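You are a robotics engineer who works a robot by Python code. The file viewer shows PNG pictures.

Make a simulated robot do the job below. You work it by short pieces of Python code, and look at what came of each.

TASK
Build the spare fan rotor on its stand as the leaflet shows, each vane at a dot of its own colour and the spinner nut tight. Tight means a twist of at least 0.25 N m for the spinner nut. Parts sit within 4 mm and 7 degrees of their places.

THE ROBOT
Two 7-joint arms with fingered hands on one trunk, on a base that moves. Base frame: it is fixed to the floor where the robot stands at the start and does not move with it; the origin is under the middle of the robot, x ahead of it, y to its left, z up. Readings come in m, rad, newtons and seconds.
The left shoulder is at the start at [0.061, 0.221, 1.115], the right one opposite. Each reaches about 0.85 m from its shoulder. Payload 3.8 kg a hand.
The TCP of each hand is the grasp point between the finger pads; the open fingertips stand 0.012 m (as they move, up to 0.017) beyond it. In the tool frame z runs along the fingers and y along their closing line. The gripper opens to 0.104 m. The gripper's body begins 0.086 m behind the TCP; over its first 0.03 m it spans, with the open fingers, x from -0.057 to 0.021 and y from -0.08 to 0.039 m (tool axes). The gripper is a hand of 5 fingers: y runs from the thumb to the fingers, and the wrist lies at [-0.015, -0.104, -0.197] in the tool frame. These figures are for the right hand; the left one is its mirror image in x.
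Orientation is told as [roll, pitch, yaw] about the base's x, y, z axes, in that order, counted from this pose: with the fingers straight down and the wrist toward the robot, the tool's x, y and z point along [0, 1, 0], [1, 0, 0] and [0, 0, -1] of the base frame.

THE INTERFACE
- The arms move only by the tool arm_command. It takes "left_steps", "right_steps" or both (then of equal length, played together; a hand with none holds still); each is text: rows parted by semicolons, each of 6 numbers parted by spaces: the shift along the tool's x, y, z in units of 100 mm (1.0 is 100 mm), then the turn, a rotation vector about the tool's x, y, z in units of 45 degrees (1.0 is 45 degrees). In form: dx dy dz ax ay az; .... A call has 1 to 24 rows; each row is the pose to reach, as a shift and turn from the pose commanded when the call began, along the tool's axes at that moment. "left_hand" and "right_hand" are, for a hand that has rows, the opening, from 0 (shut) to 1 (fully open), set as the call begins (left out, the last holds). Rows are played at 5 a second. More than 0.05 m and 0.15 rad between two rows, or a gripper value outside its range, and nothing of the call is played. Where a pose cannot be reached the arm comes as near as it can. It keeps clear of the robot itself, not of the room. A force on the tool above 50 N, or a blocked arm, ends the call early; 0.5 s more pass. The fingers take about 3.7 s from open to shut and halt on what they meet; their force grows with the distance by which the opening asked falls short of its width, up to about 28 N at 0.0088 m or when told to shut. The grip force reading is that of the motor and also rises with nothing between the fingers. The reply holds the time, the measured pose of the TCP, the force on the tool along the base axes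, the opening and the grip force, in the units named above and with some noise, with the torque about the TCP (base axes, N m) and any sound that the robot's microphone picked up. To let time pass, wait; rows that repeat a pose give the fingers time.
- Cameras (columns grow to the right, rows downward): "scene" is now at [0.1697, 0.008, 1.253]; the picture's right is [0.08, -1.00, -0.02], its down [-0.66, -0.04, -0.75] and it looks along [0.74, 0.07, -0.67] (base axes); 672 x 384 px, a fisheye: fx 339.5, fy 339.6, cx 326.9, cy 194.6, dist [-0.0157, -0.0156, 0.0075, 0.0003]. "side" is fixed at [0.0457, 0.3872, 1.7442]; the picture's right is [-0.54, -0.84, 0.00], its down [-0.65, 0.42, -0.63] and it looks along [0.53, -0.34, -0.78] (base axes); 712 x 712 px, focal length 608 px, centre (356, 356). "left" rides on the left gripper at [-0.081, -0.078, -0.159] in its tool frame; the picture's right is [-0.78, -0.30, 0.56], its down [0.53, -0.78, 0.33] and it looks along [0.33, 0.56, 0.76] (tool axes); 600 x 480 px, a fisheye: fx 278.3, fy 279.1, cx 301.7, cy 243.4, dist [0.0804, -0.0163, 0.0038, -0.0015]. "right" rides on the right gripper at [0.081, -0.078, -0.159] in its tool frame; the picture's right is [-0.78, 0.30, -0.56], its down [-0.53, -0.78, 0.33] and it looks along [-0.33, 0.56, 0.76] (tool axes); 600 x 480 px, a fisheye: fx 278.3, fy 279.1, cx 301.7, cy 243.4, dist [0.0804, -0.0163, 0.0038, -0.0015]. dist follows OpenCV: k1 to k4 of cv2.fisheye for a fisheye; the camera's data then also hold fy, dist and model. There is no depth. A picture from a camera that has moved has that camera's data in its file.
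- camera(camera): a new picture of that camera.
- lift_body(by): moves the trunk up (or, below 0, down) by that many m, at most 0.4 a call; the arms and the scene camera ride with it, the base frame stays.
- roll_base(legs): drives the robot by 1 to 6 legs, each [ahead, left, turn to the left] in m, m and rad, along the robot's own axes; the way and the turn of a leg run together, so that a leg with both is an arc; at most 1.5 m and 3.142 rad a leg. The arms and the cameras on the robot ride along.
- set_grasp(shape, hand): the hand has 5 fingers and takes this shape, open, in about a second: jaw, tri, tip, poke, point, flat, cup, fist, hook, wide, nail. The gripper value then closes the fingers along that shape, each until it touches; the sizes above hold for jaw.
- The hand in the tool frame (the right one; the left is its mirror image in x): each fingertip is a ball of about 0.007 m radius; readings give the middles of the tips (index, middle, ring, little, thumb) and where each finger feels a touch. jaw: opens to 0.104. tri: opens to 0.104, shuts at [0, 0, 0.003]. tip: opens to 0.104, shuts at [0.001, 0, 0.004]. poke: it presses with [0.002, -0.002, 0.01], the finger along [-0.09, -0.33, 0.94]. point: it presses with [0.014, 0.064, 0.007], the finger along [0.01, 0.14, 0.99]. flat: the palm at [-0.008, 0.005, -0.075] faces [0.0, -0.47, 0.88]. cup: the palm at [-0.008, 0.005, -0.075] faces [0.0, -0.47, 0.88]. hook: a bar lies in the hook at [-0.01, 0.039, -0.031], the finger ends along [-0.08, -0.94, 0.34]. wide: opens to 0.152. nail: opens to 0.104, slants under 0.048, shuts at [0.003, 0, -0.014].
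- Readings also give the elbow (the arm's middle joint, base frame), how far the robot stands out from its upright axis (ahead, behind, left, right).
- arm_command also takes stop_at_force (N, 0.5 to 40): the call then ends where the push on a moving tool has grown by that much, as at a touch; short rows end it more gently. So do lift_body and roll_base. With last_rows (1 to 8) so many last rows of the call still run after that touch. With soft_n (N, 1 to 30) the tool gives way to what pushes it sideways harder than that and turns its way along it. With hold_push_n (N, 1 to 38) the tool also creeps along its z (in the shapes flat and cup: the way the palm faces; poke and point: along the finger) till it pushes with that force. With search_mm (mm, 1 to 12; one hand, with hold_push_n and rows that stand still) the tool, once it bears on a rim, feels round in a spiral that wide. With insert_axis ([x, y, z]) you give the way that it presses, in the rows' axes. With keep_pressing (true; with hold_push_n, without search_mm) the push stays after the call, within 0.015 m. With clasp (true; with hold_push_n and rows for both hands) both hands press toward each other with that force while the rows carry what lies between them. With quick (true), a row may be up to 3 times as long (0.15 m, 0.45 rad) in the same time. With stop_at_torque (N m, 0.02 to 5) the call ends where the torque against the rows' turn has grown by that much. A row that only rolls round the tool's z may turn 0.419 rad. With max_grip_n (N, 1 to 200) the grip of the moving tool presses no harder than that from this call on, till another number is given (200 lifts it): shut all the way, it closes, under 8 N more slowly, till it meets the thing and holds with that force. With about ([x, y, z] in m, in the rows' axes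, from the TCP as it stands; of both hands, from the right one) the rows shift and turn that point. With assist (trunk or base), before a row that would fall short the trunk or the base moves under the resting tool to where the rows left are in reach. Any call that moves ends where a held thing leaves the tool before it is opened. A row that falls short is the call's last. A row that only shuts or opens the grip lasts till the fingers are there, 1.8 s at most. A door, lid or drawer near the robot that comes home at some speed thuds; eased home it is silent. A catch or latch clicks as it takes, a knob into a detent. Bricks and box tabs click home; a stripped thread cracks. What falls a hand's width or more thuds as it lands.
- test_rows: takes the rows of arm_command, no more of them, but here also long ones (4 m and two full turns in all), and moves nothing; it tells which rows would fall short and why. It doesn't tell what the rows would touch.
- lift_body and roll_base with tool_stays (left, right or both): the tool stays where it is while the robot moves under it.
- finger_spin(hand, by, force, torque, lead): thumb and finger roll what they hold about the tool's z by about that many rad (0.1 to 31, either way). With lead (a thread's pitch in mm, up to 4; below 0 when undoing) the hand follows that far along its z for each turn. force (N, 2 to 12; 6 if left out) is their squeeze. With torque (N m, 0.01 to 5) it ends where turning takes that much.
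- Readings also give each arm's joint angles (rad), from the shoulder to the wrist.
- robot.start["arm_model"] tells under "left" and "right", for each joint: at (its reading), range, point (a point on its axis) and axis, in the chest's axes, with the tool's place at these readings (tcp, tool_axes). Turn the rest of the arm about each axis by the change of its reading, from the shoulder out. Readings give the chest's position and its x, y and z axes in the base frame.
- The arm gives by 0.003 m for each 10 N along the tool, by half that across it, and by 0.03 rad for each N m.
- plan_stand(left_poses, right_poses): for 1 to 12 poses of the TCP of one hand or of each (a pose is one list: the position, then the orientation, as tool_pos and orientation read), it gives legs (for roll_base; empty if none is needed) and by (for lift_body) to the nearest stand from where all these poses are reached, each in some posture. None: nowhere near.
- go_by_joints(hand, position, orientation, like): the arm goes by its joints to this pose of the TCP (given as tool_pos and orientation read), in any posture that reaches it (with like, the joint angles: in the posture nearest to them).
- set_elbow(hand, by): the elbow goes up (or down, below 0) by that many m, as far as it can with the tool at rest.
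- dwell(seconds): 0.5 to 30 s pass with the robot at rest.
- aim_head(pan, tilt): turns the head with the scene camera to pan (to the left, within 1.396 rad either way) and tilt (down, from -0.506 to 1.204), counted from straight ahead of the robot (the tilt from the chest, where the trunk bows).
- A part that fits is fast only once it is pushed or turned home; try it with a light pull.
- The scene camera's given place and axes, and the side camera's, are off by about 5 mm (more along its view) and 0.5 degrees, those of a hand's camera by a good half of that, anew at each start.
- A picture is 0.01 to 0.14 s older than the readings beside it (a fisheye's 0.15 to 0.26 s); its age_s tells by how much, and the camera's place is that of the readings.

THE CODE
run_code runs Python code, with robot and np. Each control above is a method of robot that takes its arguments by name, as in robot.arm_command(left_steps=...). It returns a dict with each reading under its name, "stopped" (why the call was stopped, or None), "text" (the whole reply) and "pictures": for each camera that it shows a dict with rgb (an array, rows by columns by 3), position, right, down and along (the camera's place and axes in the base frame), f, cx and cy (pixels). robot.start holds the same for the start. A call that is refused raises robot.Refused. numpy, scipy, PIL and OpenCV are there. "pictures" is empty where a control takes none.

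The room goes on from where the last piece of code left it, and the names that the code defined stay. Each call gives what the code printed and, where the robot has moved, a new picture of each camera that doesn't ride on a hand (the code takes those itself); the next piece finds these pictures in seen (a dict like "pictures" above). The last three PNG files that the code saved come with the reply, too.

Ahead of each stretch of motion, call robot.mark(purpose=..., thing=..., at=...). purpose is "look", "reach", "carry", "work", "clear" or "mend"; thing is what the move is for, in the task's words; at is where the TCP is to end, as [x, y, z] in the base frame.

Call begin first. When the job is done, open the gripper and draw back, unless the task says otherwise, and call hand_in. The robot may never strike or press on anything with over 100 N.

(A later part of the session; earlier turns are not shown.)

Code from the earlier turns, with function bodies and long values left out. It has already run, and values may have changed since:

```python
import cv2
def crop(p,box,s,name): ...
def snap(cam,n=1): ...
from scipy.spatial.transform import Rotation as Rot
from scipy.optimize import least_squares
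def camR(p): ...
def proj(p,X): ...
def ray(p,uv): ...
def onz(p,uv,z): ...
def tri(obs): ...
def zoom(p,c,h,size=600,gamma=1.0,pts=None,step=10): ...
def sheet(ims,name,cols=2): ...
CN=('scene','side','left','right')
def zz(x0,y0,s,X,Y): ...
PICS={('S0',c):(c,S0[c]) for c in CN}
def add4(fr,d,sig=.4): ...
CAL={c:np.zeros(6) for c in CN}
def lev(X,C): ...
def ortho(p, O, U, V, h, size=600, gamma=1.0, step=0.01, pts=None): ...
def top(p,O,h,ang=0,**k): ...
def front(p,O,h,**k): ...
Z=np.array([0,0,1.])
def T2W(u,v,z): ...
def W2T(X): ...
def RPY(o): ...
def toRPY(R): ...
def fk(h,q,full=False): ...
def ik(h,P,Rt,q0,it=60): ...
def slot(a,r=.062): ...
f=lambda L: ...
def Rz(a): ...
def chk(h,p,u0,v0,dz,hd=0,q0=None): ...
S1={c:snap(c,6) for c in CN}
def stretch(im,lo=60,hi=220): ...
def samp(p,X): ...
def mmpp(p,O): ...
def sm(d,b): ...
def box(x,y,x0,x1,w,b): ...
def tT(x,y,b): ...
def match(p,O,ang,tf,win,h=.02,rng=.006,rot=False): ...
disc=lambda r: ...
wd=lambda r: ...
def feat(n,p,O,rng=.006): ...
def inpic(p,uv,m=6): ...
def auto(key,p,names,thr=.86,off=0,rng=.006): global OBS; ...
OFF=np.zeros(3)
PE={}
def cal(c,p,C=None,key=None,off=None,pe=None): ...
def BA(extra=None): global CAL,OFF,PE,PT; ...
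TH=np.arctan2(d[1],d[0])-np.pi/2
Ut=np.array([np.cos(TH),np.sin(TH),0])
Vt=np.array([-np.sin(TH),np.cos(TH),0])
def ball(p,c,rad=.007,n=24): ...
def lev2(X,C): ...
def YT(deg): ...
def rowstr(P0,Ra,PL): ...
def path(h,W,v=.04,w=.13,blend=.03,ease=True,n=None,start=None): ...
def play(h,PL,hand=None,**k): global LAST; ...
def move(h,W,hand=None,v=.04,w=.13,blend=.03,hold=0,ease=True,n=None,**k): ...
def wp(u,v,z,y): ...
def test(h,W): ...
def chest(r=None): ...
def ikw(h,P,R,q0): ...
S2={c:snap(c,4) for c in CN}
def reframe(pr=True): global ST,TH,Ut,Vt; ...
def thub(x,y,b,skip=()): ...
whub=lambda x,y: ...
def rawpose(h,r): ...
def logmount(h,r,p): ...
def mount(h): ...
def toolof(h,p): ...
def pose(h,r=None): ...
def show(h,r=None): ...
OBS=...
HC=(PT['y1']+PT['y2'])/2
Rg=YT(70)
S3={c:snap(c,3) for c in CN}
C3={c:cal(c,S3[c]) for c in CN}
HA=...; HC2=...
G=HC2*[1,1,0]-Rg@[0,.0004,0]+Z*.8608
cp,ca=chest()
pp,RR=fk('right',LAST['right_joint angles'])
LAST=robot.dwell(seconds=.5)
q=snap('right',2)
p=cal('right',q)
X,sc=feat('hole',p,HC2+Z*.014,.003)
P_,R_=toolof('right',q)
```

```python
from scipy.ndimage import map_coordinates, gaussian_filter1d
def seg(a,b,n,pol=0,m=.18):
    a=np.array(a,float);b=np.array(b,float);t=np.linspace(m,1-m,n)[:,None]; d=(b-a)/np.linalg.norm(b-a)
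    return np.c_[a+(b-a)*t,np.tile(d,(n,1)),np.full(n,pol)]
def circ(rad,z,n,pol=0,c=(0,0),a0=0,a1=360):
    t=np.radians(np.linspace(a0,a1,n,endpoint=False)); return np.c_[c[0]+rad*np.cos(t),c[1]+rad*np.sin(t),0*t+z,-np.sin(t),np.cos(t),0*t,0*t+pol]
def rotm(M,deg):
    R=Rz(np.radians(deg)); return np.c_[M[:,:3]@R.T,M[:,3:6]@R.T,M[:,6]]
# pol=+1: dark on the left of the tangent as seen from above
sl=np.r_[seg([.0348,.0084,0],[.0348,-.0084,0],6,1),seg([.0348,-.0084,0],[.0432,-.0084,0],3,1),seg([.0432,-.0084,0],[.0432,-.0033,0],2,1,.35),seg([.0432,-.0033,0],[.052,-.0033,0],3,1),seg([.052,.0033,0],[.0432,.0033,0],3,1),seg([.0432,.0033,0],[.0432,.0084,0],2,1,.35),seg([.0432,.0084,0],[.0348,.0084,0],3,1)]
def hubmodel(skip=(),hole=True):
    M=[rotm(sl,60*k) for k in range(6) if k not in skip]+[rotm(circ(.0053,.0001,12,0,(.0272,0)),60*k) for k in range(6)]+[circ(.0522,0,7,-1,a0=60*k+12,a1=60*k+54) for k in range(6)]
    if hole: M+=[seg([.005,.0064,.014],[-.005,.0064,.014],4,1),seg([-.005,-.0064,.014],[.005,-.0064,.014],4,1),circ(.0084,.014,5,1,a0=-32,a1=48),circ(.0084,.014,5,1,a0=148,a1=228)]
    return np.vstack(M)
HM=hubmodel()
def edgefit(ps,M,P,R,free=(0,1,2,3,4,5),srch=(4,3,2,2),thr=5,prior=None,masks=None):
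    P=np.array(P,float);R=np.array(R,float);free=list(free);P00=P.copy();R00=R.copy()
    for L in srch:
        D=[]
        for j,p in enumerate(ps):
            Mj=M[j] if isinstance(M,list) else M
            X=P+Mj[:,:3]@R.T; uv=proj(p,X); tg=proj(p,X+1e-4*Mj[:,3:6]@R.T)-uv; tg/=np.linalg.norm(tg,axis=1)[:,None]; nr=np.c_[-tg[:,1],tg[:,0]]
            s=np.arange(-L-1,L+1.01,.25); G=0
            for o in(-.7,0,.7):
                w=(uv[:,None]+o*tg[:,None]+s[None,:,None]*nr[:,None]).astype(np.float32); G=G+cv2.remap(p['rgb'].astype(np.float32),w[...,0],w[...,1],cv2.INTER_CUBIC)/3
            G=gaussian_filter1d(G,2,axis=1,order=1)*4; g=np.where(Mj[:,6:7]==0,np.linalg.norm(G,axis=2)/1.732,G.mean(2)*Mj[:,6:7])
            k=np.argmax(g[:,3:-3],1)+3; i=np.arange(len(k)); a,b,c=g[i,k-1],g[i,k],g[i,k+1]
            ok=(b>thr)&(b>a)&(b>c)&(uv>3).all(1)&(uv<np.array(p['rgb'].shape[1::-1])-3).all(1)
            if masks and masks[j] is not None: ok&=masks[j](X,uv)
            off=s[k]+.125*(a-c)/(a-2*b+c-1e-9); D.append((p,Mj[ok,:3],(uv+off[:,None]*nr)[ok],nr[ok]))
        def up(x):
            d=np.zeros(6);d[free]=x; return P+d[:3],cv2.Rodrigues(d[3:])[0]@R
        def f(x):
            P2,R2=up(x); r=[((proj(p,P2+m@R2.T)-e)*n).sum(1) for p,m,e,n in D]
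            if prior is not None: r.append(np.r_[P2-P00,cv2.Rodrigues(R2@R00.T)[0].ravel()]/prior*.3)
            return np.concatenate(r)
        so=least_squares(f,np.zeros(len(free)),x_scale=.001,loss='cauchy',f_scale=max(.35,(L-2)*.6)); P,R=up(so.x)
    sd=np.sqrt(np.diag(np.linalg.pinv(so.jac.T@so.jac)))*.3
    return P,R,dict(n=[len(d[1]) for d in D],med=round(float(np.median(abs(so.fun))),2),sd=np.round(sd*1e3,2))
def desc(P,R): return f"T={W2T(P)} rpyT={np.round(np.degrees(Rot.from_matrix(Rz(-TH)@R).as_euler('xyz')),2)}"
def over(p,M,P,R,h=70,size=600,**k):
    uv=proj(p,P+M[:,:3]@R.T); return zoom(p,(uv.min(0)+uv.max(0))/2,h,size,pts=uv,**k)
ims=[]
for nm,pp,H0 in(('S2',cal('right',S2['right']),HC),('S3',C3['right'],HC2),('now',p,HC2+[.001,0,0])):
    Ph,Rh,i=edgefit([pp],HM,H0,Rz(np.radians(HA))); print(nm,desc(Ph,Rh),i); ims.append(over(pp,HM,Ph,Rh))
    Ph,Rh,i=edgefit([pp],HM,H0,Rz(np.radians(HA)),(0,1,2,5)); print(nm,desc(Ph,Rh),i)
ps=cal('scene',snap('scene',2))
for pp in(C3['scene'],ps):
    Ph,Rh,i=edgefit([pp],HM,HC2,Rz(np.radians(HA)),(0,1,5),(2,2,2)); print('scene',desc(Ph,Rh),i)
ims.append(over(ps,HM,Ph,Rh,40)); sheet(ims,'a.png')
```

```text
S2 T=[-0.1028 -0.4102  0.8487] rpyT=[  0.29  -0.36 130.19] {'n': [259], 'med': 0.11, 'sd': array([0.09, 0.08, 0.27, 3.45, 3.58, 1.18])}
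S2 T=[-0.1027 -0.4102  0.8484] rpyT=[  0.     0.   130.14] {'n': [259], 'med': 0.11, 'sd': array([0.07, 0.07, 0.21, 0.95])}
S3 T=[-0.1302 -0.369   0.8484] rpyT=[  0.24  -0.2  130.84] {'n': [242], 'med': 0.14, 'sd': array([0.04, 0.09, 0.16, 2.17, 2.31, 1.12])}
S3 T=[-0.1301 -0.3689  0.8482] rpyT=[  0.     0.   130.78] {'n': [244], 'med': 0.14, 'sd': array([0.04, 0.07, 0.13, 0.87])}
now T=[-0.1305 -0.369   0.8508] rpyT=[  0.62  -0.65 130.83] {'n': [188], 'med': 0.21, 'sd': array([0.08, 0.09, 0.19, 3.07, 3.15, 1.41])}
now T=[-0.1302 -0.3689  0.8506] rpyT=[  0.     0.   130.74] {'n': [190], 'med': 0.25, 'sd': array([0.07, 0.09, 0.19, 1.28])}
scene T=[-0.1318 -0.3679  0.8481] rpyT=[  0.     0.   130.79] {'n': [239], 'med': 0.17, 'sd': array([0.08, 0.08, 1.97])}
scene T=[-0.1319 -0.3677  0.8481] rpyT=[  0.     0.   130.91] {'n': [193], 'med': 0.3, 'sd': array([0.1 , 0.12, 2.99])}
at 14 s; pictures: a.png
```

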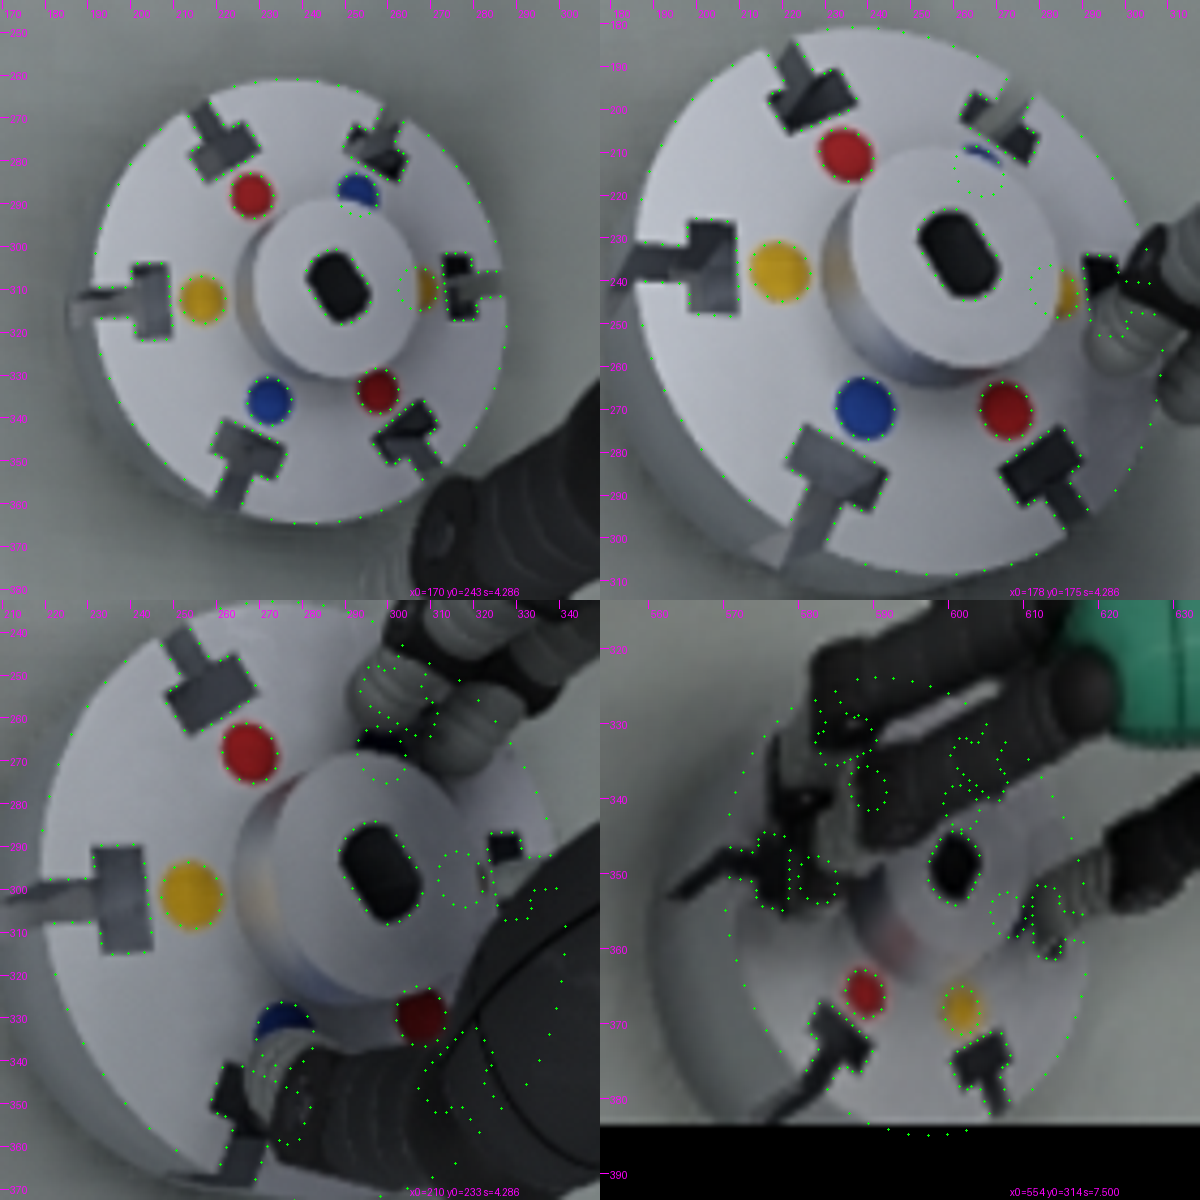

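```python
def rel(h,ds,hand=None,rots=None,**k):
    # ds: shifts in base axes from the commanded pose
    P0,Ra=pose(h); return play(h,[(P0+np.asarray(d,float),Ra if rots is None else cv2.Rodrigues(np.asarray(rots[i],float))[0]@Ra) for i,d in enumerate(ds)],hand,**k)
d=-.0011*Vt+.0008*Z
rel('right',[d],hand=0)
print(LAST['right_fingertips'])
```

```text
[right] t=14.9 stop=None T=[-0.1299 -0.3686  0.8613] rpyT=[ 0.27 -0.23 69.99] F=[0.2, -1.1, 1.4] M=[-0.06, 0.01, 0.0] open=0.045 grip=0.2 q=[1.372, 2.012, -1.475, 2.171, 2.224, -1.03, -1.326]
    {'right_touch': [None, None, None, None, [0.0041, -0.0331, 0.0122]], "right joints allow a turn about the tool's z of": [0.873, -2.618]}
[[0.0081, 0.0302, 0.0045], [-0.0092, 0.0279, 0.0041], [-0.0252, -0.0072, -0.0564], [-0.0368, -0.0083, -0.0617], [-0.0004, -0.0286, 0.0029]]
at 15 s; pictures: scene, side
```

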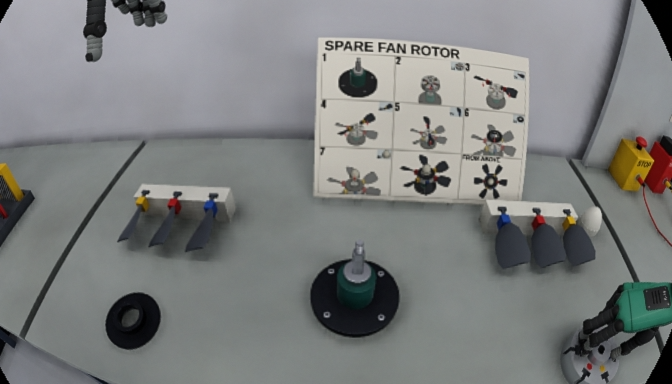

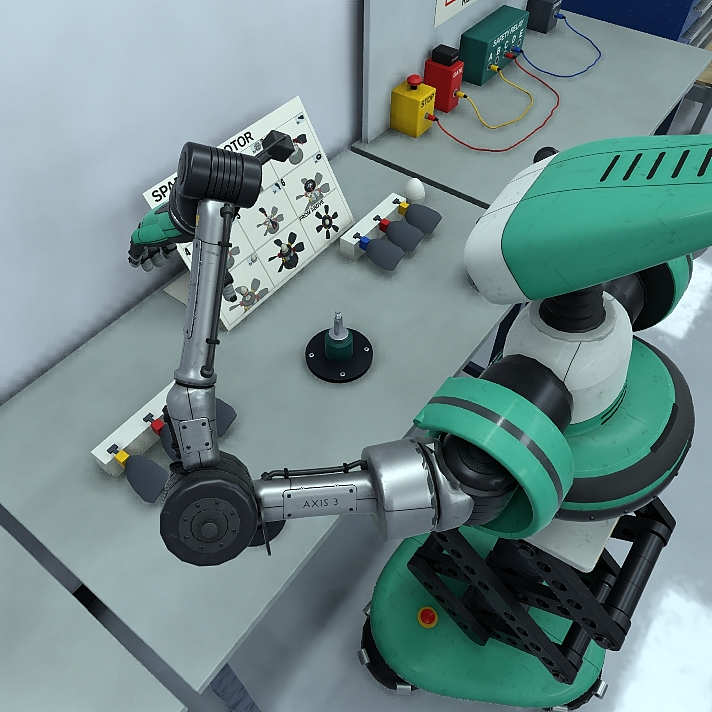

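```python
rel('right',[[0,0,0]],hand=0)
print(LAST['right_fingertips'])
q=snap('right',2);p=cal('right',q);Ph,Rh,i=edgefit([p],HM,HC2,Rz(np.radians(HA))); print(desc(Ph,Rh),i)
sheet([over(p,HM,Ph,Rh,80)],'a.png',1)
```

```text
[right] t=15.6 stop=None T=[-0.1294 -0.3708  0.8628] rpyT=[ 0.24  0.06 69.92] F=[0.6, -2.6, 1.5] M=[0.01, 0.0, 0.06] open=0.036 grip=27.6 q=[1.37, 2.012, -1.471, 2.171, 2.22, -1.033, -1.325]
    {'left_mean force': [0.18, 0.24, 0.17], 'right_mean force': [0.45, -0.68, 2.21], 'right_touch': [[0.0071, 0.0221, 0.0037], [-0.008, 0.0212, 0.0055], None, None, [0.0013, -0.0193, 0.0056]], "right joints allow a turn about the tool's z of": [0.873, -2.618]}
[[0.0078, 0.0283, 0.0042], [-0.0084, 0.0252, 0.004], [-0.0252, -0.0072, -0.0564], [-0.0368, -0.0083, -0.0617], [0.0004, -0.0224, 0.0036]]
T=[-0.1306 -0.3702  0.8512] rpyT=[  0.26  -0.2  130.84] {'n': [190], 'med': 0.18, 'sd': array([0.07, 0.09, 0.17, 2.75, 3.26, 1.29])}
at 16 s; pictures: scene, side, a.png
```

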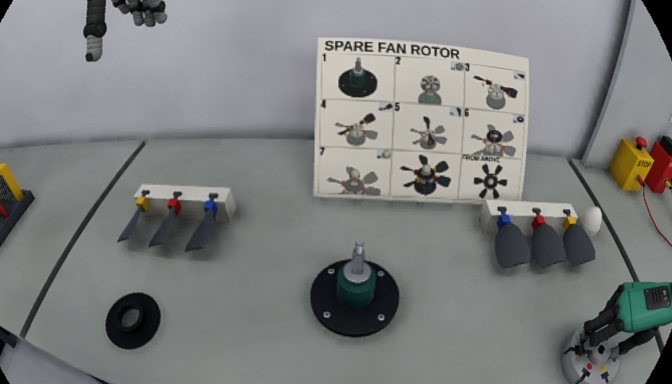

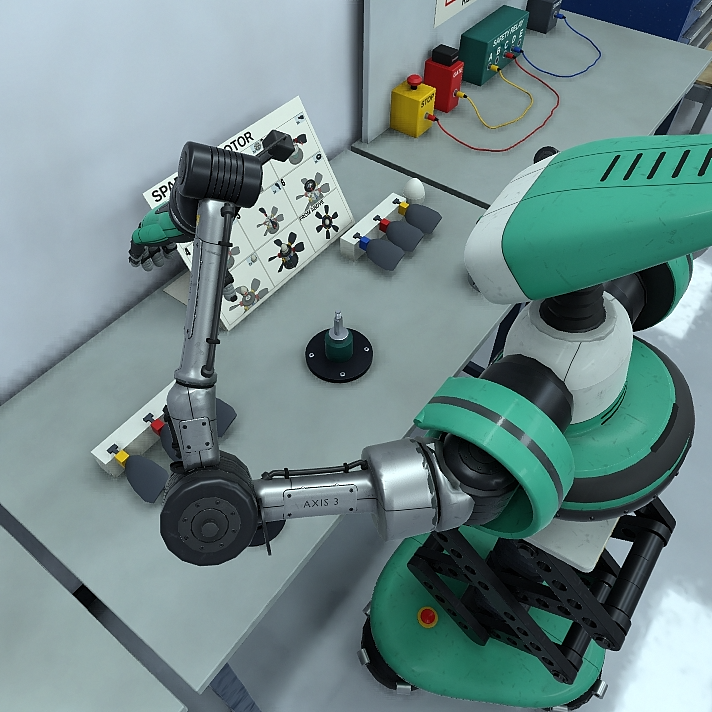

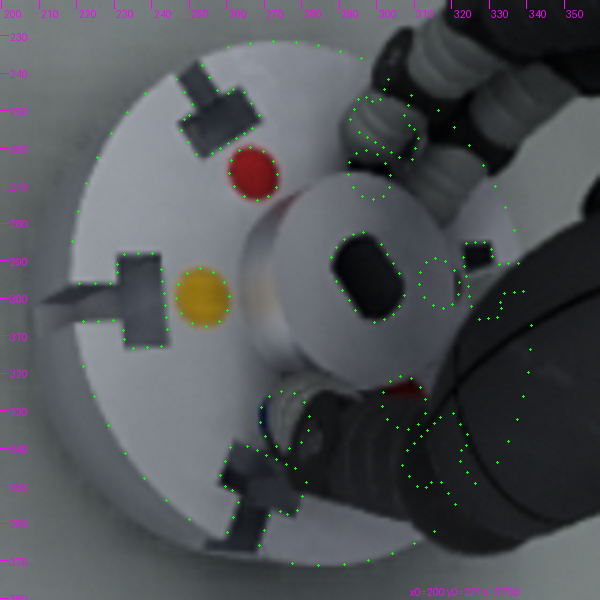

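```python
P_,R_=pose('right'); Rp=YT(69.95-40.8); Hov=T2W(0,0,.997)-Rp@[0,.0015,0]
robot.mark(purpose='carry',thing='hub',at=list(T2W(0,0,.925)))
move('right',[(P_+Z*.06,R_),(T2W(-.05,-.15,1.005),YT(45)),(Hov+Z*.008-Vt*.03,Rp),(Hov,Rp)],v=.03,blend=.035,hold=2)
print(LAST['right_fingertips'])
S4={c:snap(c,3) for c in CN}; C4={c:cal(c,S4[c]) for c in CN}
ims=[]
for c in('right','left','scene','side'):
    if c=='right':
        Ph,Rh,i=edgefit([C4[c]],HM,T2W(0,0,.983),Rz(TH+np.pi/2),srch=(6,4,3,2,2)); print(c,desc(Ph,Rh),i);P2,R2=Ph,Rh
    else:
        P2,R2,i=edgefit([C4[c]],HM,Ph,Rh,(0,1,5),srch=(3,2,2)); print(c,desc(P2,R2),i)
    ims.append(over(C4[c],HM,P2,R2,130 if c=='right' else 80,step=20))
    for n in('sA','sB','sC','sD'):
        X,sc=feat(n,C4[c],PT[n],.003)
        if sc>.8: print('   ',n,W2T(X)-W2T(PT[n]),round(sc,2))
sheet(ims,'a.png')
```

```text
[right] t=20.2 stop=None T=[-0.0019 -0.0009  0.9971] rpyT=[ 0.08  0.15 29.21] F=[0.1, -0.4, -6.1] M=[0.01, 0.0, -0.02] open=0.0298 grip=27.7 q=[1.614, 0.653, -1.185, 2.189, 1.122, -1.515, 0.951]
    {'left_mean force': [-0.1, 0.1, -0.08], 'right_mean force': [-0.19, 0.0, -6.27], 'right_touch': [[0.0077, 0.0214, 0.003], [-0.007, 0.0207, 0.0041], None, None, [0.0005, -0.0174, 0.0035]], "right joints allow a turn about the tool's z of": [2.618, -3.665]}
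[[0.0082, 0.0259, 0.0019], [-0.009, 0.0241, 0.0047], [-0.0247, -0.0039, -0.0652], [-0.0373, -0.0058, -0.0698], [0.001, -0.0206, 0.0028]]
right T=[-0.0014  0.0016  0.9853] rpyT=[ 0.48 -0.   89.17] {'n': [177], 'med': 0.17, 'sd': array([0.11, 0.04, 0.19, 3.68, 2.86, 1.58])}
    sB [-0.0024  0.0005  0.    ] 0.93
    sC [-0.0023 -0.0001  0.    ] 0.96
left T=[0.0006 0.0033 0.9853] rpyT=[ 0.48 -0.   89.15] {'n': [217], 'med': 0.39, 'sd': array([0.07, 0.1 , 2.15])}
    sA [-0.0008  0.0006  0.    ] 0.96
    sB [-0.0012  0.0005  0.    ] 0.93
scene T=[-0.0014  0.0021  0.9853] rpyT=[ 0.48 -0.   89.36] {'n': [199], 'med': 0.26, 'sd': array([0.07, 0.07, 1.96])}
    sA [-0.0005  0.0008  0.    ] 0.94
    sB [-0.0002  0.0007  0.    ] 0.97
    sC [-0.0003  0.0004  0.    ] 0.97
side T=[-0.0004  0.0026  0.9853] rpyT=[ 0.48 -0.   89.11] {'n': [247], 'med': 0.19, 'sd': array([0.09, 0.08, 2.25])}
    sA [ 0.0002 -0.0006  0.    ] 0.86
    sC [ 0.0002 -0.0007  0.    ] 0.84
at 20 s; pictures: scene, side, a.png
```

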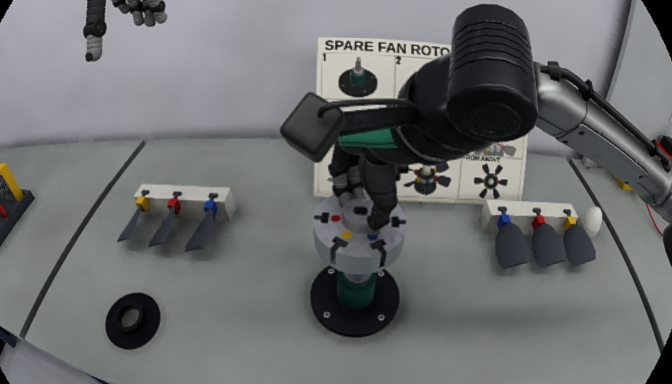

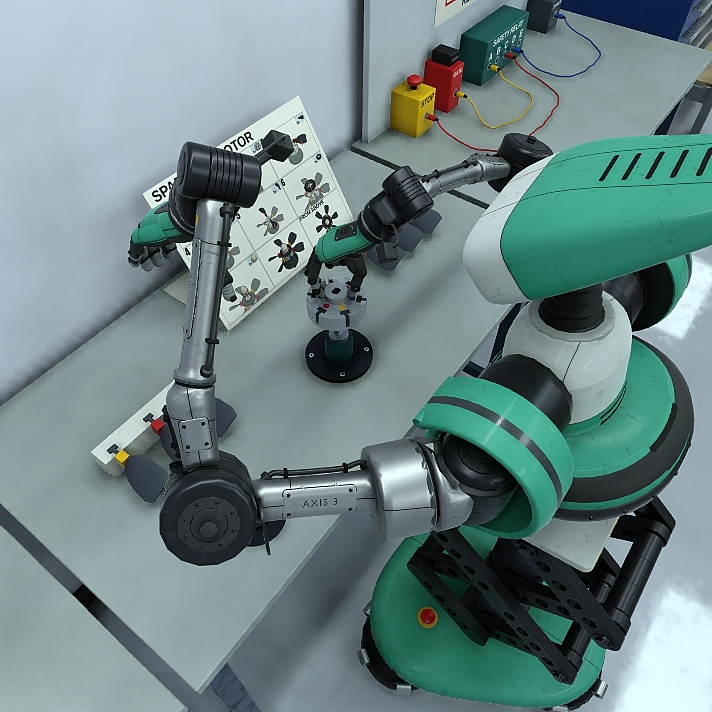

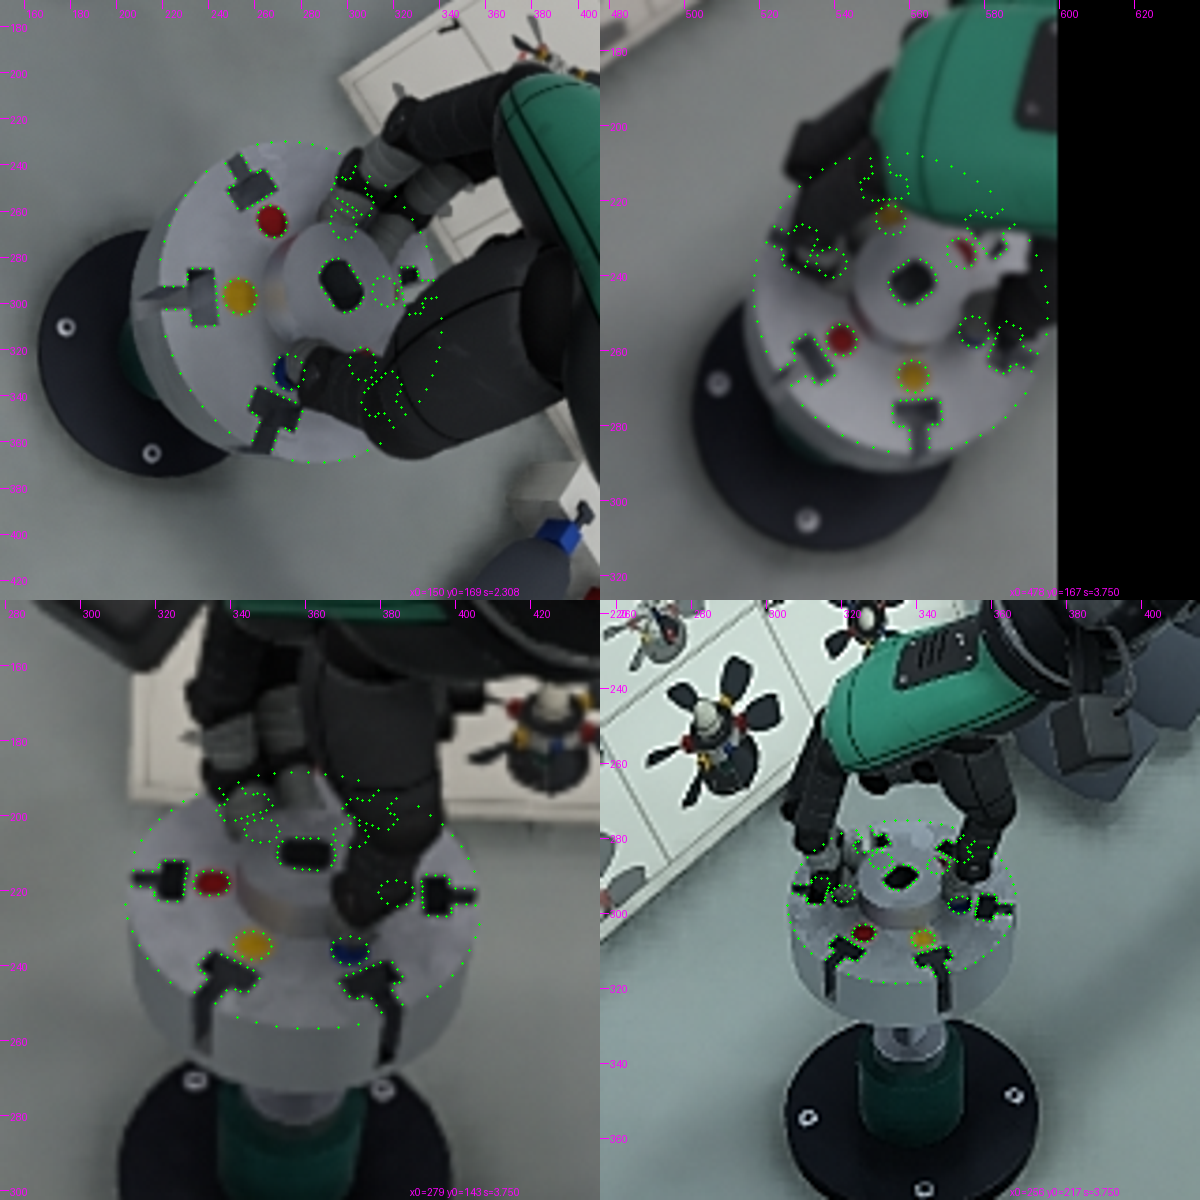

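```python
PSIG={('S1','left'):3,('S1','right'):3,('S1','scene'):3,('S2','right'):3,('S3','right'):2}
def BA(extra=None):
    global CAL,PT,OFF,PE
    names=sorted({o[0] for o in OBS if sum(1 for k in OBS if k[0]==o[0])>1})
    X0=[PT[n] if n in PT else tri([(cal(*PICS[o[1]],key=o[1]),o[2]) for o in OBS if o[0]==n])[0] for n in names]
    keys=sorted({o[1] for o in OBS if o[0] in names}); nk=len(keys)
    grp={k:[o for o in OBS if o[1]==k and o[0] in names] for k in keys}
    G={k:(np.array([names.index(o[0]) for o in g]),np.array([o[2] for o in g]),np.array([o[3] for o in g])[:,None]) for k,g in grp.items()}
    def f(x):
        C={c:x[6*i:6*i+6] for i,c in enumerate(CN)}; off=x[24:27]; pe=x[27:27+6*nk].reshape(-1,6); XX=x[27+6*nk:].reshape(-1,3); r=[]
        for j,k in enumerate(keys):
            idx,uv,sg=G[k]; p=cal(*PICS[k],C,k,off,pe[j]); r.append(((proj(p,XX[idx])-uv)/sg).ravel())
            r.append(pe[j]/np.array([.0003*PSIG.get(k,1)]*3+[.001]*3)*(10 if k[1]=='side' else 1))
        for c in CN:
            s=np.array([.004,.004,.007,.007,.007,.007])*(1 if c in('scene','side') else .5); r.append(C[c]/s)
        r.append(off/.001)
        if extra: r.append(extra(dict(zip(names,XX)),C))
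        return np.concatenate(r)
    s=least_squares(f,np.concatenate([np.concatenate([CAL[c] for c in CN]),OFF,np.concatenate([PE.get(k,np.zeros(6)) for k in keys]),np.ravel(X0)]),x_scale=.001,loss='soft_l1',f_scale=2,max_nfev=6)
    CAL={c:s.x[6*i:6*i+6] for i,c in enumerate(CN)}; OFF=s.x[24:27]; PE=dict(zip(keys,s.x[27:27+6*nk].reshape(-1,6))); PT.update(zip(names,s.x[27+6*nk:].reshape(-1,3)))
    sd=np.sqrt(np.diag(np.linalg.inv(s.jac.T@s.jac)))
    print('rms',np.sqrt(np.mean(s.fun**2)),'max',abs(s.fun).max(),'off',OFF)
    for i,c in enumerate(CN): print(c,np.round(CAL[c]*1e3,1),np.round(sd[6*i:6*i+6]*1e3,1))
    return s
HP=np.array([[0,0,.014]]+[[.039*np.cos(a),.039*np.sin(a),0] for a in np.radians([0,60,120])])
def addhub(tag,key,p,P0,R0_,M=None,HPts=HP):
    P2,R2,i=edgefit([p],HM if M is None else M,P0,R0_,(0,1,2,5),srch=(3,2,2)); print(key,desc(P2,R2),i['n'],i['med'])
    for j,m in enumerate(HPts): OBS.append((f'{tag}{j}',key,proj(p,P2+R2@m),.2))
for c in CN:
    PICS[('S4',c)]=(c,S4[c]); addhub('h4_',('S4',c),C4[c],Ph,Rh)
    auto(('S4',c),C4[c],['sA','sB','sC','sD','LTy','LTr','LTb','RTy','RTr','RTb'],thr=.88 if c!='side' else .8,rng=.003)
for c in('right','scene'):
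    PICS[('S3',c)]=(c,S3[c]); addhub('h3_',('S3',c),C3[c],HC2,Rz(np.radians(HA)))
    auto(('S3',c),C3[c],['sA','sB','sC','sD','LTy','LTr','LTb','RTy','RTr','RTb'],thr=.88,rng=.003)
s=BA(lev2); reframe()
for k in PE: print(k,np.round(PE[k]*1e3,1))
```

```text
('S4', 'scene') T=[0.0004 0.002  0.9833] rpyT=[ 0.48 -0.   89.31] [198] 0.2
('S4', 'scene') sA:[-0.7  0.6]/0.94 sB:[-0.4  0.6]/0.97 sC:[-0.5  0.3]/0.97 LTy:[-1.   0.5]/0.96 LTr:[-0.6  0.7]/0.97 LTb:[-0.4  0.6]/0.97 RTy:[ 0.2 -0.5]/0.94 RTr:[-0.2 -0.2]/0.95 RTb:[0. 0.]/0.97
('S4', 'side') T=[-0.0007  0.0029  0.9858] rpyT=[ 0.48 -0.   89.11] [247] 0.2
('S4', 'side') sA:[ 0.3 -0.5]/0.86 sC:[ 0.4 -0.6]/0.84 LTy:[0. 0.]/0.92 LTr:[-0.1 -0. ]/0.92
('S4', 'left') T=[0.0007 0.0026 0.9834] rpyT=[ 0.48 -0.   89.1 ] [215] 0.4
('S4', 'left') sA:[-1.   0.3]/0.96 sB:[-1.3  0.1]/0.93 LTy:[-0.5  0.2]/0.99 LTr:[-0.8  0.2]/0.99 LTb:[-0.9  0.1]/0.99 RTb:[-1.6 -0.3]/0.98
('S4', 'right') T=[-0.0014  0.0016  0.9853] rpyT=[ 0.48 -0.   89.17] [177] 0.17
('S4', 'right') sB:[-2.4 -0.3]/0.93 sC:[-2.1 -0.9]/0.96 LTy:[-1.9  3.3]/0.92 LTr:[-1.8  2.6]/0.93 LTb:[-1.7  2.1]/0.94 RTr:[-1.1 -2.5]/0.92 RTb:[-0.8 -1.9]/0.94
('S3', 'right') T=[-0.1301 -0.3689  0.8483] rpyT=[  0.     0.   130.78] [245] 0.14
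('S3', 'right') 
('S3', 'scene') T=[-0.1322 -0.3666  0.8495] rpyT=[  0.     0.   130.79] [239] 0.16
('S3', 'scene') sA:[-0.8  0.5]/0.96 sB:[-0.7  0.5]/0.96 sC:[-0.6  0.2]/0.95 sD:[-0.7  0.3]/0.96 LTy:[-1.   0.8]/0.97 LTr:[-0.6  0.7]/0.97 LTb:[-0.6  0.8]/0.96 RTy:[ 0.2 -0.1]/0.94 RTr:[-0.3  0.1]/0.95 RTb:[-0.   0.1]/0.96
rms 0.8441551363771459 max 7.37082653603693 off [0.0002 0.0005 0.0005]
scene [-0.  -2.3  4.2 -1.2 -2.7  0. ] [0.7 0.9 0.9 1.4 1.3 1.1]
side [-1.4  0.4  5.7 -5.4  6.2  4.1] [1.7 1.6 1.6 1.4 1.5 1.3]
left [ 0.1  2.9 -3.4  1.2  8.4  2.9] [0.6 0.6 1.  1.6 1.6 1.2]
right [ 1.2 -1.7 -0.6  0.3 -2.   4.6] [0.5 0.5 0.9 1.2 1.2 1.2]
[0.6802 0.0085 0.    ] 19.66766718748984
LTb [0.1504 0.2559 0.8695]; LTr [0.1503 0.3312 0.8696]; LTy [0.1501 0.4065 0.8695]; Lbl [0.1738 0.4316 0.8693]; Lbr [0.1747 0.2302 0.869 ]; Lfl [0.137  0.431  0.8693]; Lfr [0.1367 0.2305 0.869 ]; RTb [ 0.1501 -0.2551  0.8698]; RTr [ 0.1504 -0.3303  0.8696]; RTy [ 0.1503 -0.4053  0.8696]; Rbl [ 0.1739 -0.2294  0.8694]; Rbr [ 0.1738 -0.4299  0.8693]; Rfl [ 0.1392 -0.2297  0.8691]; b1 [-0.0927 -0.3849  0.848 ]; hole [-0.1017 -0.4102  0.862 ]; lfBL [0.2129 0.0849 0.8233]; lfTL [0.3635 0.0845 1.0835]; lfTR [ 0.3631 -0.3358  1.084 ]; r1 [-0.1192 -0.3893  0.8482]; sA [0.0377 0.0377 0.8306]; sB [-0.0378  0.0376  0.8305]; sC [-0.0378 -0.0378  0.8304]; tip [ 0.0001 -0.      0.9458]; y1 [-0.075  -0.4053  0.8481]; y2 [-0.1284 -0.4149  0.8481]; sD [ 0.0378 -0.0375  0.8306]; h3_0 [-0.1308 -0.3687  0.8616]; h3_1 [-0.1563 -0.3391  0.8474]; h3_2 [-0.1692 -0.3759  0.8475]; h3_3 [-0.1437 -0.4055  0.8477]; h4_0 [0.0011 0.0016 0.9974]; h4_1 [0.0015 0.0407 0.9833]; h4_2 [-0.0326  0.0216  0.9836]; h4_3 [-0.0333 -0.0175  0.9838]
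('S0', 'left') [ 0.3  0.1  0.1 -1.   1.9  0.5]
('S0', 'right') [-0.1 -0.  -0.1  0.  -0.5 -0.1]
('S0', 'scene') [-0.1 -0.  -0.1 -0.3 -0.1  0.2]
('S0', 'side') [ 0. -0.  0.  0.  0.  0.]
('S1', 'left') [-0.5  0.2 -0.1  0.8 -1.  -0.1]
('S1', 'right') [-0.2  0.3 -0.8  0.1 -1.6 -0.8]
('S1', 'scene') [-0.2  0.2 -0.3  0.2 -0.2 -0.1]
('S1', 'side') [ 0. -0. -0.  0.  0.  0.]
('S2', 'right') [ 0.1  0.3 -0.4 -0.6  2.1  1.5]
('S3', 'right') [-0.3 -0.  -0.1  0.  -0.1 -0. ]
('S3', 'scene') [ 0.2 -0.   0.3  0.1  0.  -0.2]
('S4', 'left') [ 0.  -0.3 -0.3  0.2  0.  -0.2]
('S4', 'right') [ 0.3  0.   1.3  0.   0.5 -0. ]
('S4', 'scene') [ 0.1 -0.   0.1  0.   0.1  0. ]
('S4', 'side') [-0.  0.  0. -0. -0. -0.]
at 20 s; pictures: none, as the robot has not moved
```

```python
d=-.0011*Ut-.0016*Vt; w=np.radians(.85)*Z-np.radians(.35)*Vt
zs=[.003,.006,.0085,.011,.0135,.017,.021,.025,.028,.0305,.033,.0355,.039,.043,.048,.053,.058,.062,.065,.0675,.0695,.071,.0725,.074]
rel('right',[d*min(1,(i+1)/2)-Z*z for i,z in enumerate(zs)],rots=[w*min(1,(i+1)/2) for i in range(24)],stop_at_force=7)
q=snap('right',2);p=cal('right',q);P_,R_=pose('right')
Ph,Rh,i=edgefit([p],HM,P_-Z*.012+R_@[.001,.0015,0],Rz(TH+np.pi/2),srch=(6,4,3,2,2)); print(desc(Ph,Rh),i)
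ps=cal('side',snap('side',2));P2,R2,i=edgefit([ps],HM,Ph,Rh,(0,1,2,5)); print(desc(P2,R2),i)
sheet([over(p,HM,Ph,Rh,90),over(ps,HM,P2,R2,50)],'a.png')
```

```text
[right] t=25.2 stop=stopped in row 23 (right hand): the force on the tool changed by as much as was asked; the commanded pose now lies on the row's line, as far along as the tool got T=[-0.0024 -0.0017  0.9325] rpyT=[-0.2  -0.24 29.78] F=[0.3, -0.5, -3.5] M=[-0.04, 0.0, 0.03] open=0.03 grip=28.0 q=[1.504, 0.696, -1.292, 2.234, 0.956, -1.408, 0.972]
    {'right_touch': [[0.0071, 0.0227, 0.0023], [-0.0066, 0.0211, 0.0036], None, None, [0.0017, -0.016, 0.0027]], "right joints allow a turn about the tool's z of": [2.094, -3.665], 'stopped in row 23 (right hand)': "the force on the tool changed by as much as was asked; the commanded pose now lies on the row's line, as far along as the tool got"}
T=[-0.0013  0.0004  0.9207] rpyT=[-0.14 -0.01 89.56] {'n': [170], 'med': 0.19, 'sd': array([0.11, 0.04, 0.19, 3.59, 3.33, 1.6 ])}
T=[-0.0008  0.0005  0.9188] rpyT=[-0.14 -0.01 89.53] {'n': [245], 'med': 0.13, 'sd': array([1.16, 0.71, 1.53, 2.27])}
at 25 s; pictures: scene, side, a.png
```

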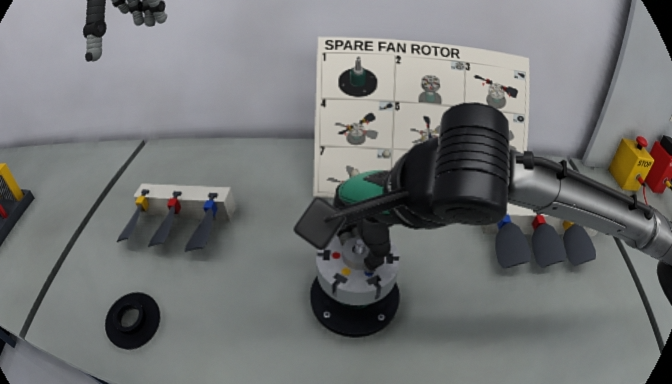

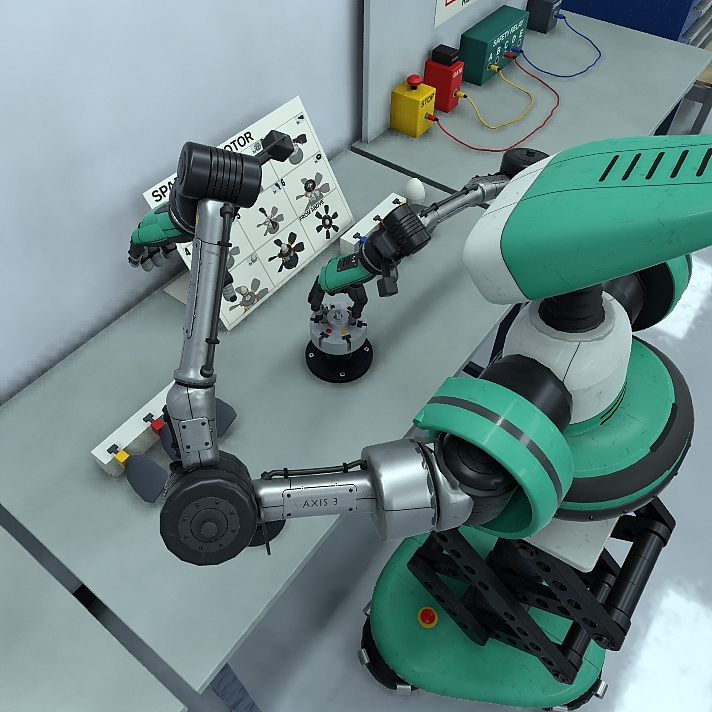

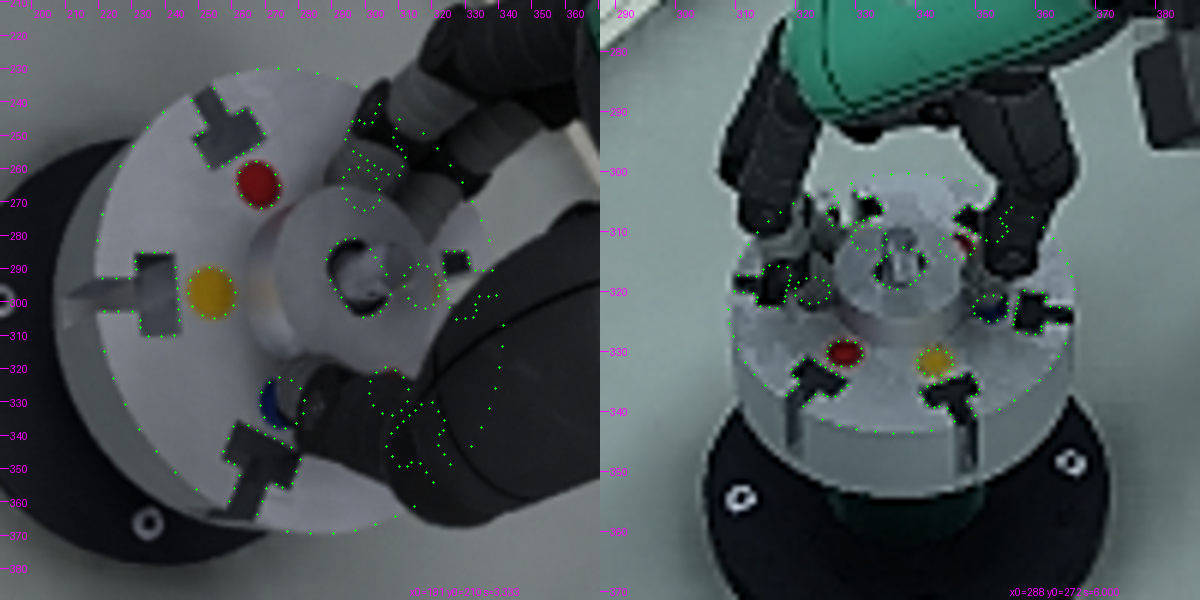

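```python
def CC(k): return cal(*PICS[k],key=k)
ims=[]
for c,a0 in(('scene',200),('side',150)):
    pp=CC(('S4',c)); Pt,Rt,_=edgefit([pp],HM,PT['h4_0']-Z*.014,Rz(TH+np.radians(89.2)),(0,1,5))
    M=circ(.0522,0,30,0,a0=a0-35,a1=a0+35); Pb,_,i=edgefit([pp],M,Pt-Z*.028,np.eye(3),(2,)); print(c,'thick',Pt[2]-Pb[2],i); ims.append(over(pp,M,Pb,np.eye(3),50))
M=circ(.018,0,60,0); pps=[CC(('S1',c)) for c in CN]
Pc,_,i=edgefit(pps,M,T2W(0,0,.886),np.eye(3),(0,1,2),srch=(2,2,2)); print('collar',W2T(Pc),i)
ims+=[over(pps[0],M,Pc,np.eye(3),30),stretch(front(CC(('S2','right')),T2W(0,0,.91),.045),30,170)]
sheet(ims,'a.png')
```

```text
scene thick 0.030134637773839734 {'n': [30], 'med': 0.16, 'sd': array([0.16])}
side thick 0.03024253787662501 {'n': [29], 'med': 0.15, 'sd': array([0.21])}
collar [ 0.0004 -0.0003  0.8868] {'n': [54, 57, 60, 60], 'med': 0.2, 'sd': array([0.09, 0.07, 0.18])}
at 25 s; pictures: a.png
```

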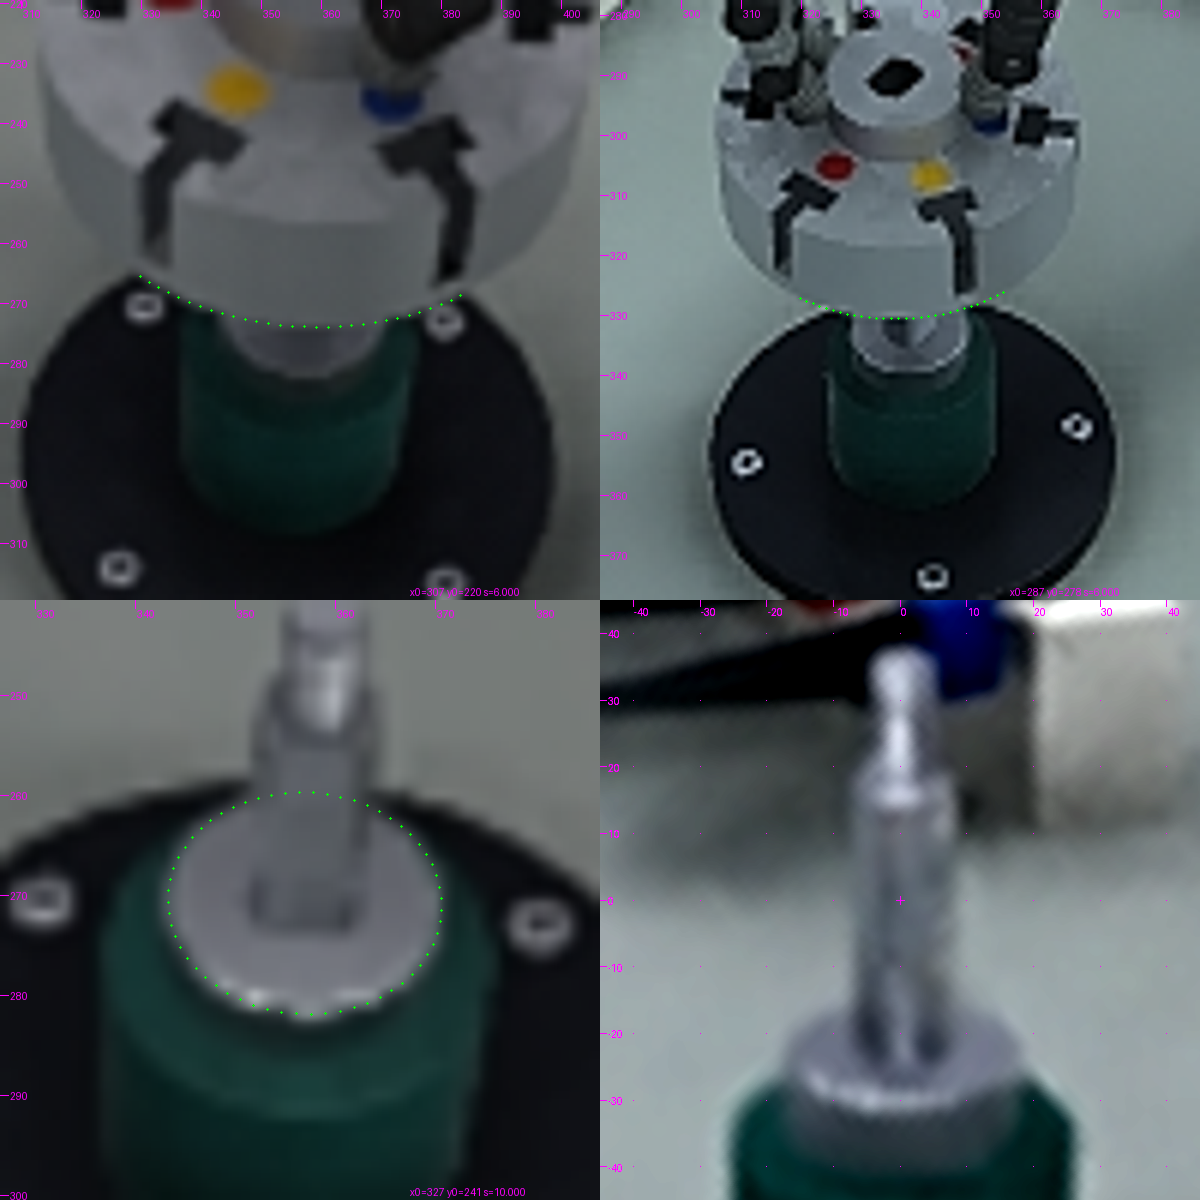

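```python
robot.mark(purpose='work',thing='hub',at=list(P_-Z*.003))
rel('right',[[0,0,0]]*6,hold_push_n=14)
def hubnow(P0=None,cams=('right','scene','side','left'),M=None):
    global SS
    SS={c:cal(c,snap(c,2)) for c in cams}
    for c in cams:
        P2,R2,i=edgefit([SS[c]],HM if M is None else M,T2W(0,0,.917),Rz(TH+np.pi/2),(0,1,2,5)); print(c,desc(P2,R2),i)
hubnow()
```

```text
[right] t=26.6 stop=None T=[-0.0022 -0.0011  0.9321] rpyT=[-0.12 -0.56 30.03] F=[2.0, -1.0, 8.6] M=[-0.18, 0.12, 0.03] open=0.0303 grip=28.2 q=[1.499, 0.7, -1.292, 2.236, 0.951, -1.403, 0.967]
    {'left_mean force': [-0.13, 0.14, -0.2], 'right_mean force': [1.32, -0.57, 6.4], 'right_touch': [[0.0065, 0.0219, 0.0027], [-0.008, 0.0211, 0.0042], None, None, [0.0019, -0.0192, 0.0051]], "right joints allow a turn about the tool's z of": [2.094, -3.665]}
right T=[-0.0009  0.0012  0.9205] rpyT=[ 0.    0.   89.53] {'n': [174], 'med': 0.18, 'sd': array([0.09, 0.04, 0.17, 1.08])}
scene T=[-0.0007  0.0005  0.9184] rpyT=[ 0.    0.   89.39] {'n': [174], 'med': 0.21, 'sd': array([0.42, 0.15, 0.63, 2.12])}
side T=[-0.0009  0.0007  0.919 ] rpyT=[ 0.    0.   89.46] {'n': [248], 'med': 0.15, 'sd': array([1.17, 0.71, 1.55, 2.23])}
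left T=[0.0001 0.0029 0.922 ] rpyT=[ 0.    0.   89.43] {'n': [188], 'med': 0.38, 'sd': array([0.22, 0.32, 1.12, 2.61])}
at 27 s; pictures: scene, side
```

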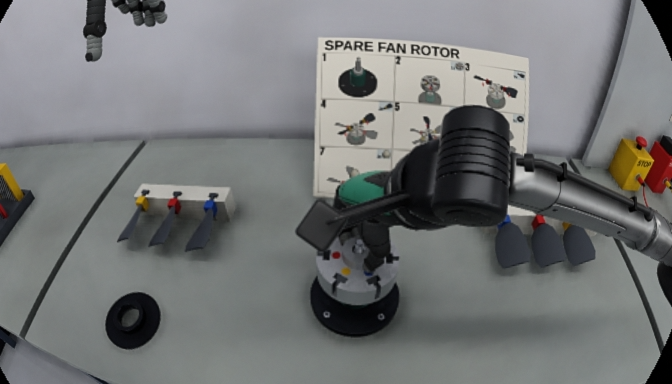

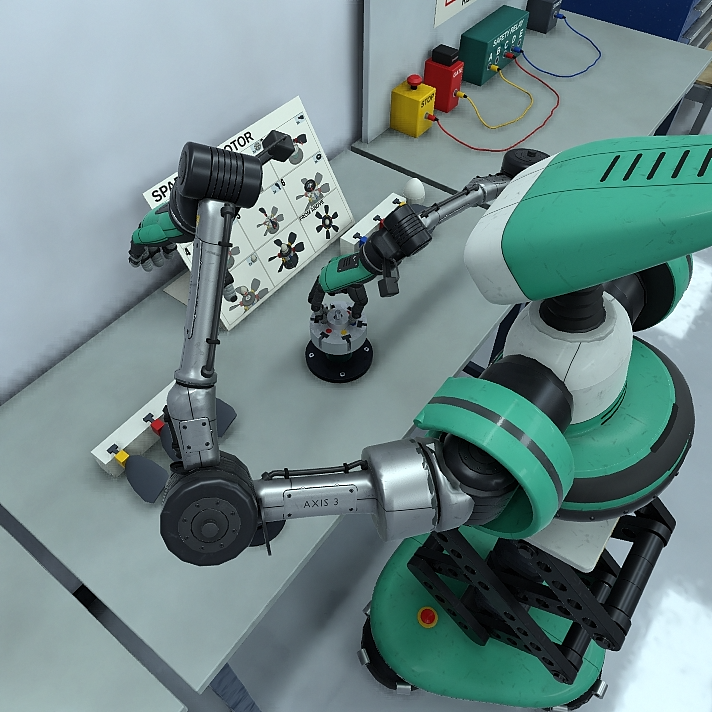

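```python
for c in('scene','side'):
    P2,R2,i=edgefit([SS[c]],HM,T2W(0,0,.917),Rz(TH+np.pi/2),(2,5)); print(c,desc(P2,R2),i)
rel('right',[[0,0,0]]*6,hold_push_n=20)
hubnow(cams=('right','scene','side'))
for c in('scene','side'):
    P2,R2,i=edgefit([SS[c]],HM,T2W(0,0,.917),Rz(TH+np.pi/2),(2,5)); print(c,desc(P2,R2),i)
sheet([zoom(SS['right'],(295,295),60)],'a.png',1)
```

```text
scene T=[0.     0.     0.9174] rpyT=[ 0.    0.   88.99] {'n': [184], 'med': 0.34, 'sd': array([0.13, 2.11])}
side T=[0.     0.     0.9178] rpyT=[ 0.    0.   89.61] {'n': [249], 'med': 0.17, 'sd': array([0.1 , 2.22])}
[right] t=28.0 stop=None T=[-0.0021 -0.0011  0.932 ] rpyT=[-0.1  -0.54 30.07] F=[-0.3, -2.8, 14.0] M=[-0.25, 0.25, -0.01] open=0.0303 grip=27.5 q=[1.497, 0.7, -1.292, 2.232, 0.951, -1.401, 0.965]
    {'left_mean force': [0.14, -0.05, -0.11], 'right_mean force': [0.75, -1.7, 13.06], 'right_touch': [[0.0059, 0.0216, 0.0029], [-0.0077, 0.0207, 0.0039], None, None, [0.0021, -0.0201, 0.0063]], "right joints allow a turn about the tool's z of": [2.094, -3.665]}
right T=[-0.0009  0.0012  0.9205] rpyT=[ 0.    0.   89.56] {'n': [170], 'med': 0.19, 'sd': array([0.1 , 0.04, 0.17, 1.08])}
scene T=[-0.0006  0.0005  0.9184] rpyT=[ 0.   0.  89.4] {'n': [177], 'med': 0.23, 'sd': array([0.42, 0.15, 0.63, 2.16])}
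side T=[-0.0011  0.0009  0.9193] rpyT=[ 0.    0.   89.45] {'n': [246], 'med': 0.15, 'sd': array([1.17, 0.71, 1.55, 2.24])}
scene T=[0.     0.     0.9175] rpyT=[ 0.    0.   88.99] {'n': [184], 'med': 0.34, 'sd': array([0.12, 1.97])}
side T=[0.     0.     0.9178] rpyT=[ 0.    0.   89.59] {'n': [247], 'med': 0.17, 'sd': array([0.1 , 2.23])}
at 28 s; pictures: scene, side, a.png
```

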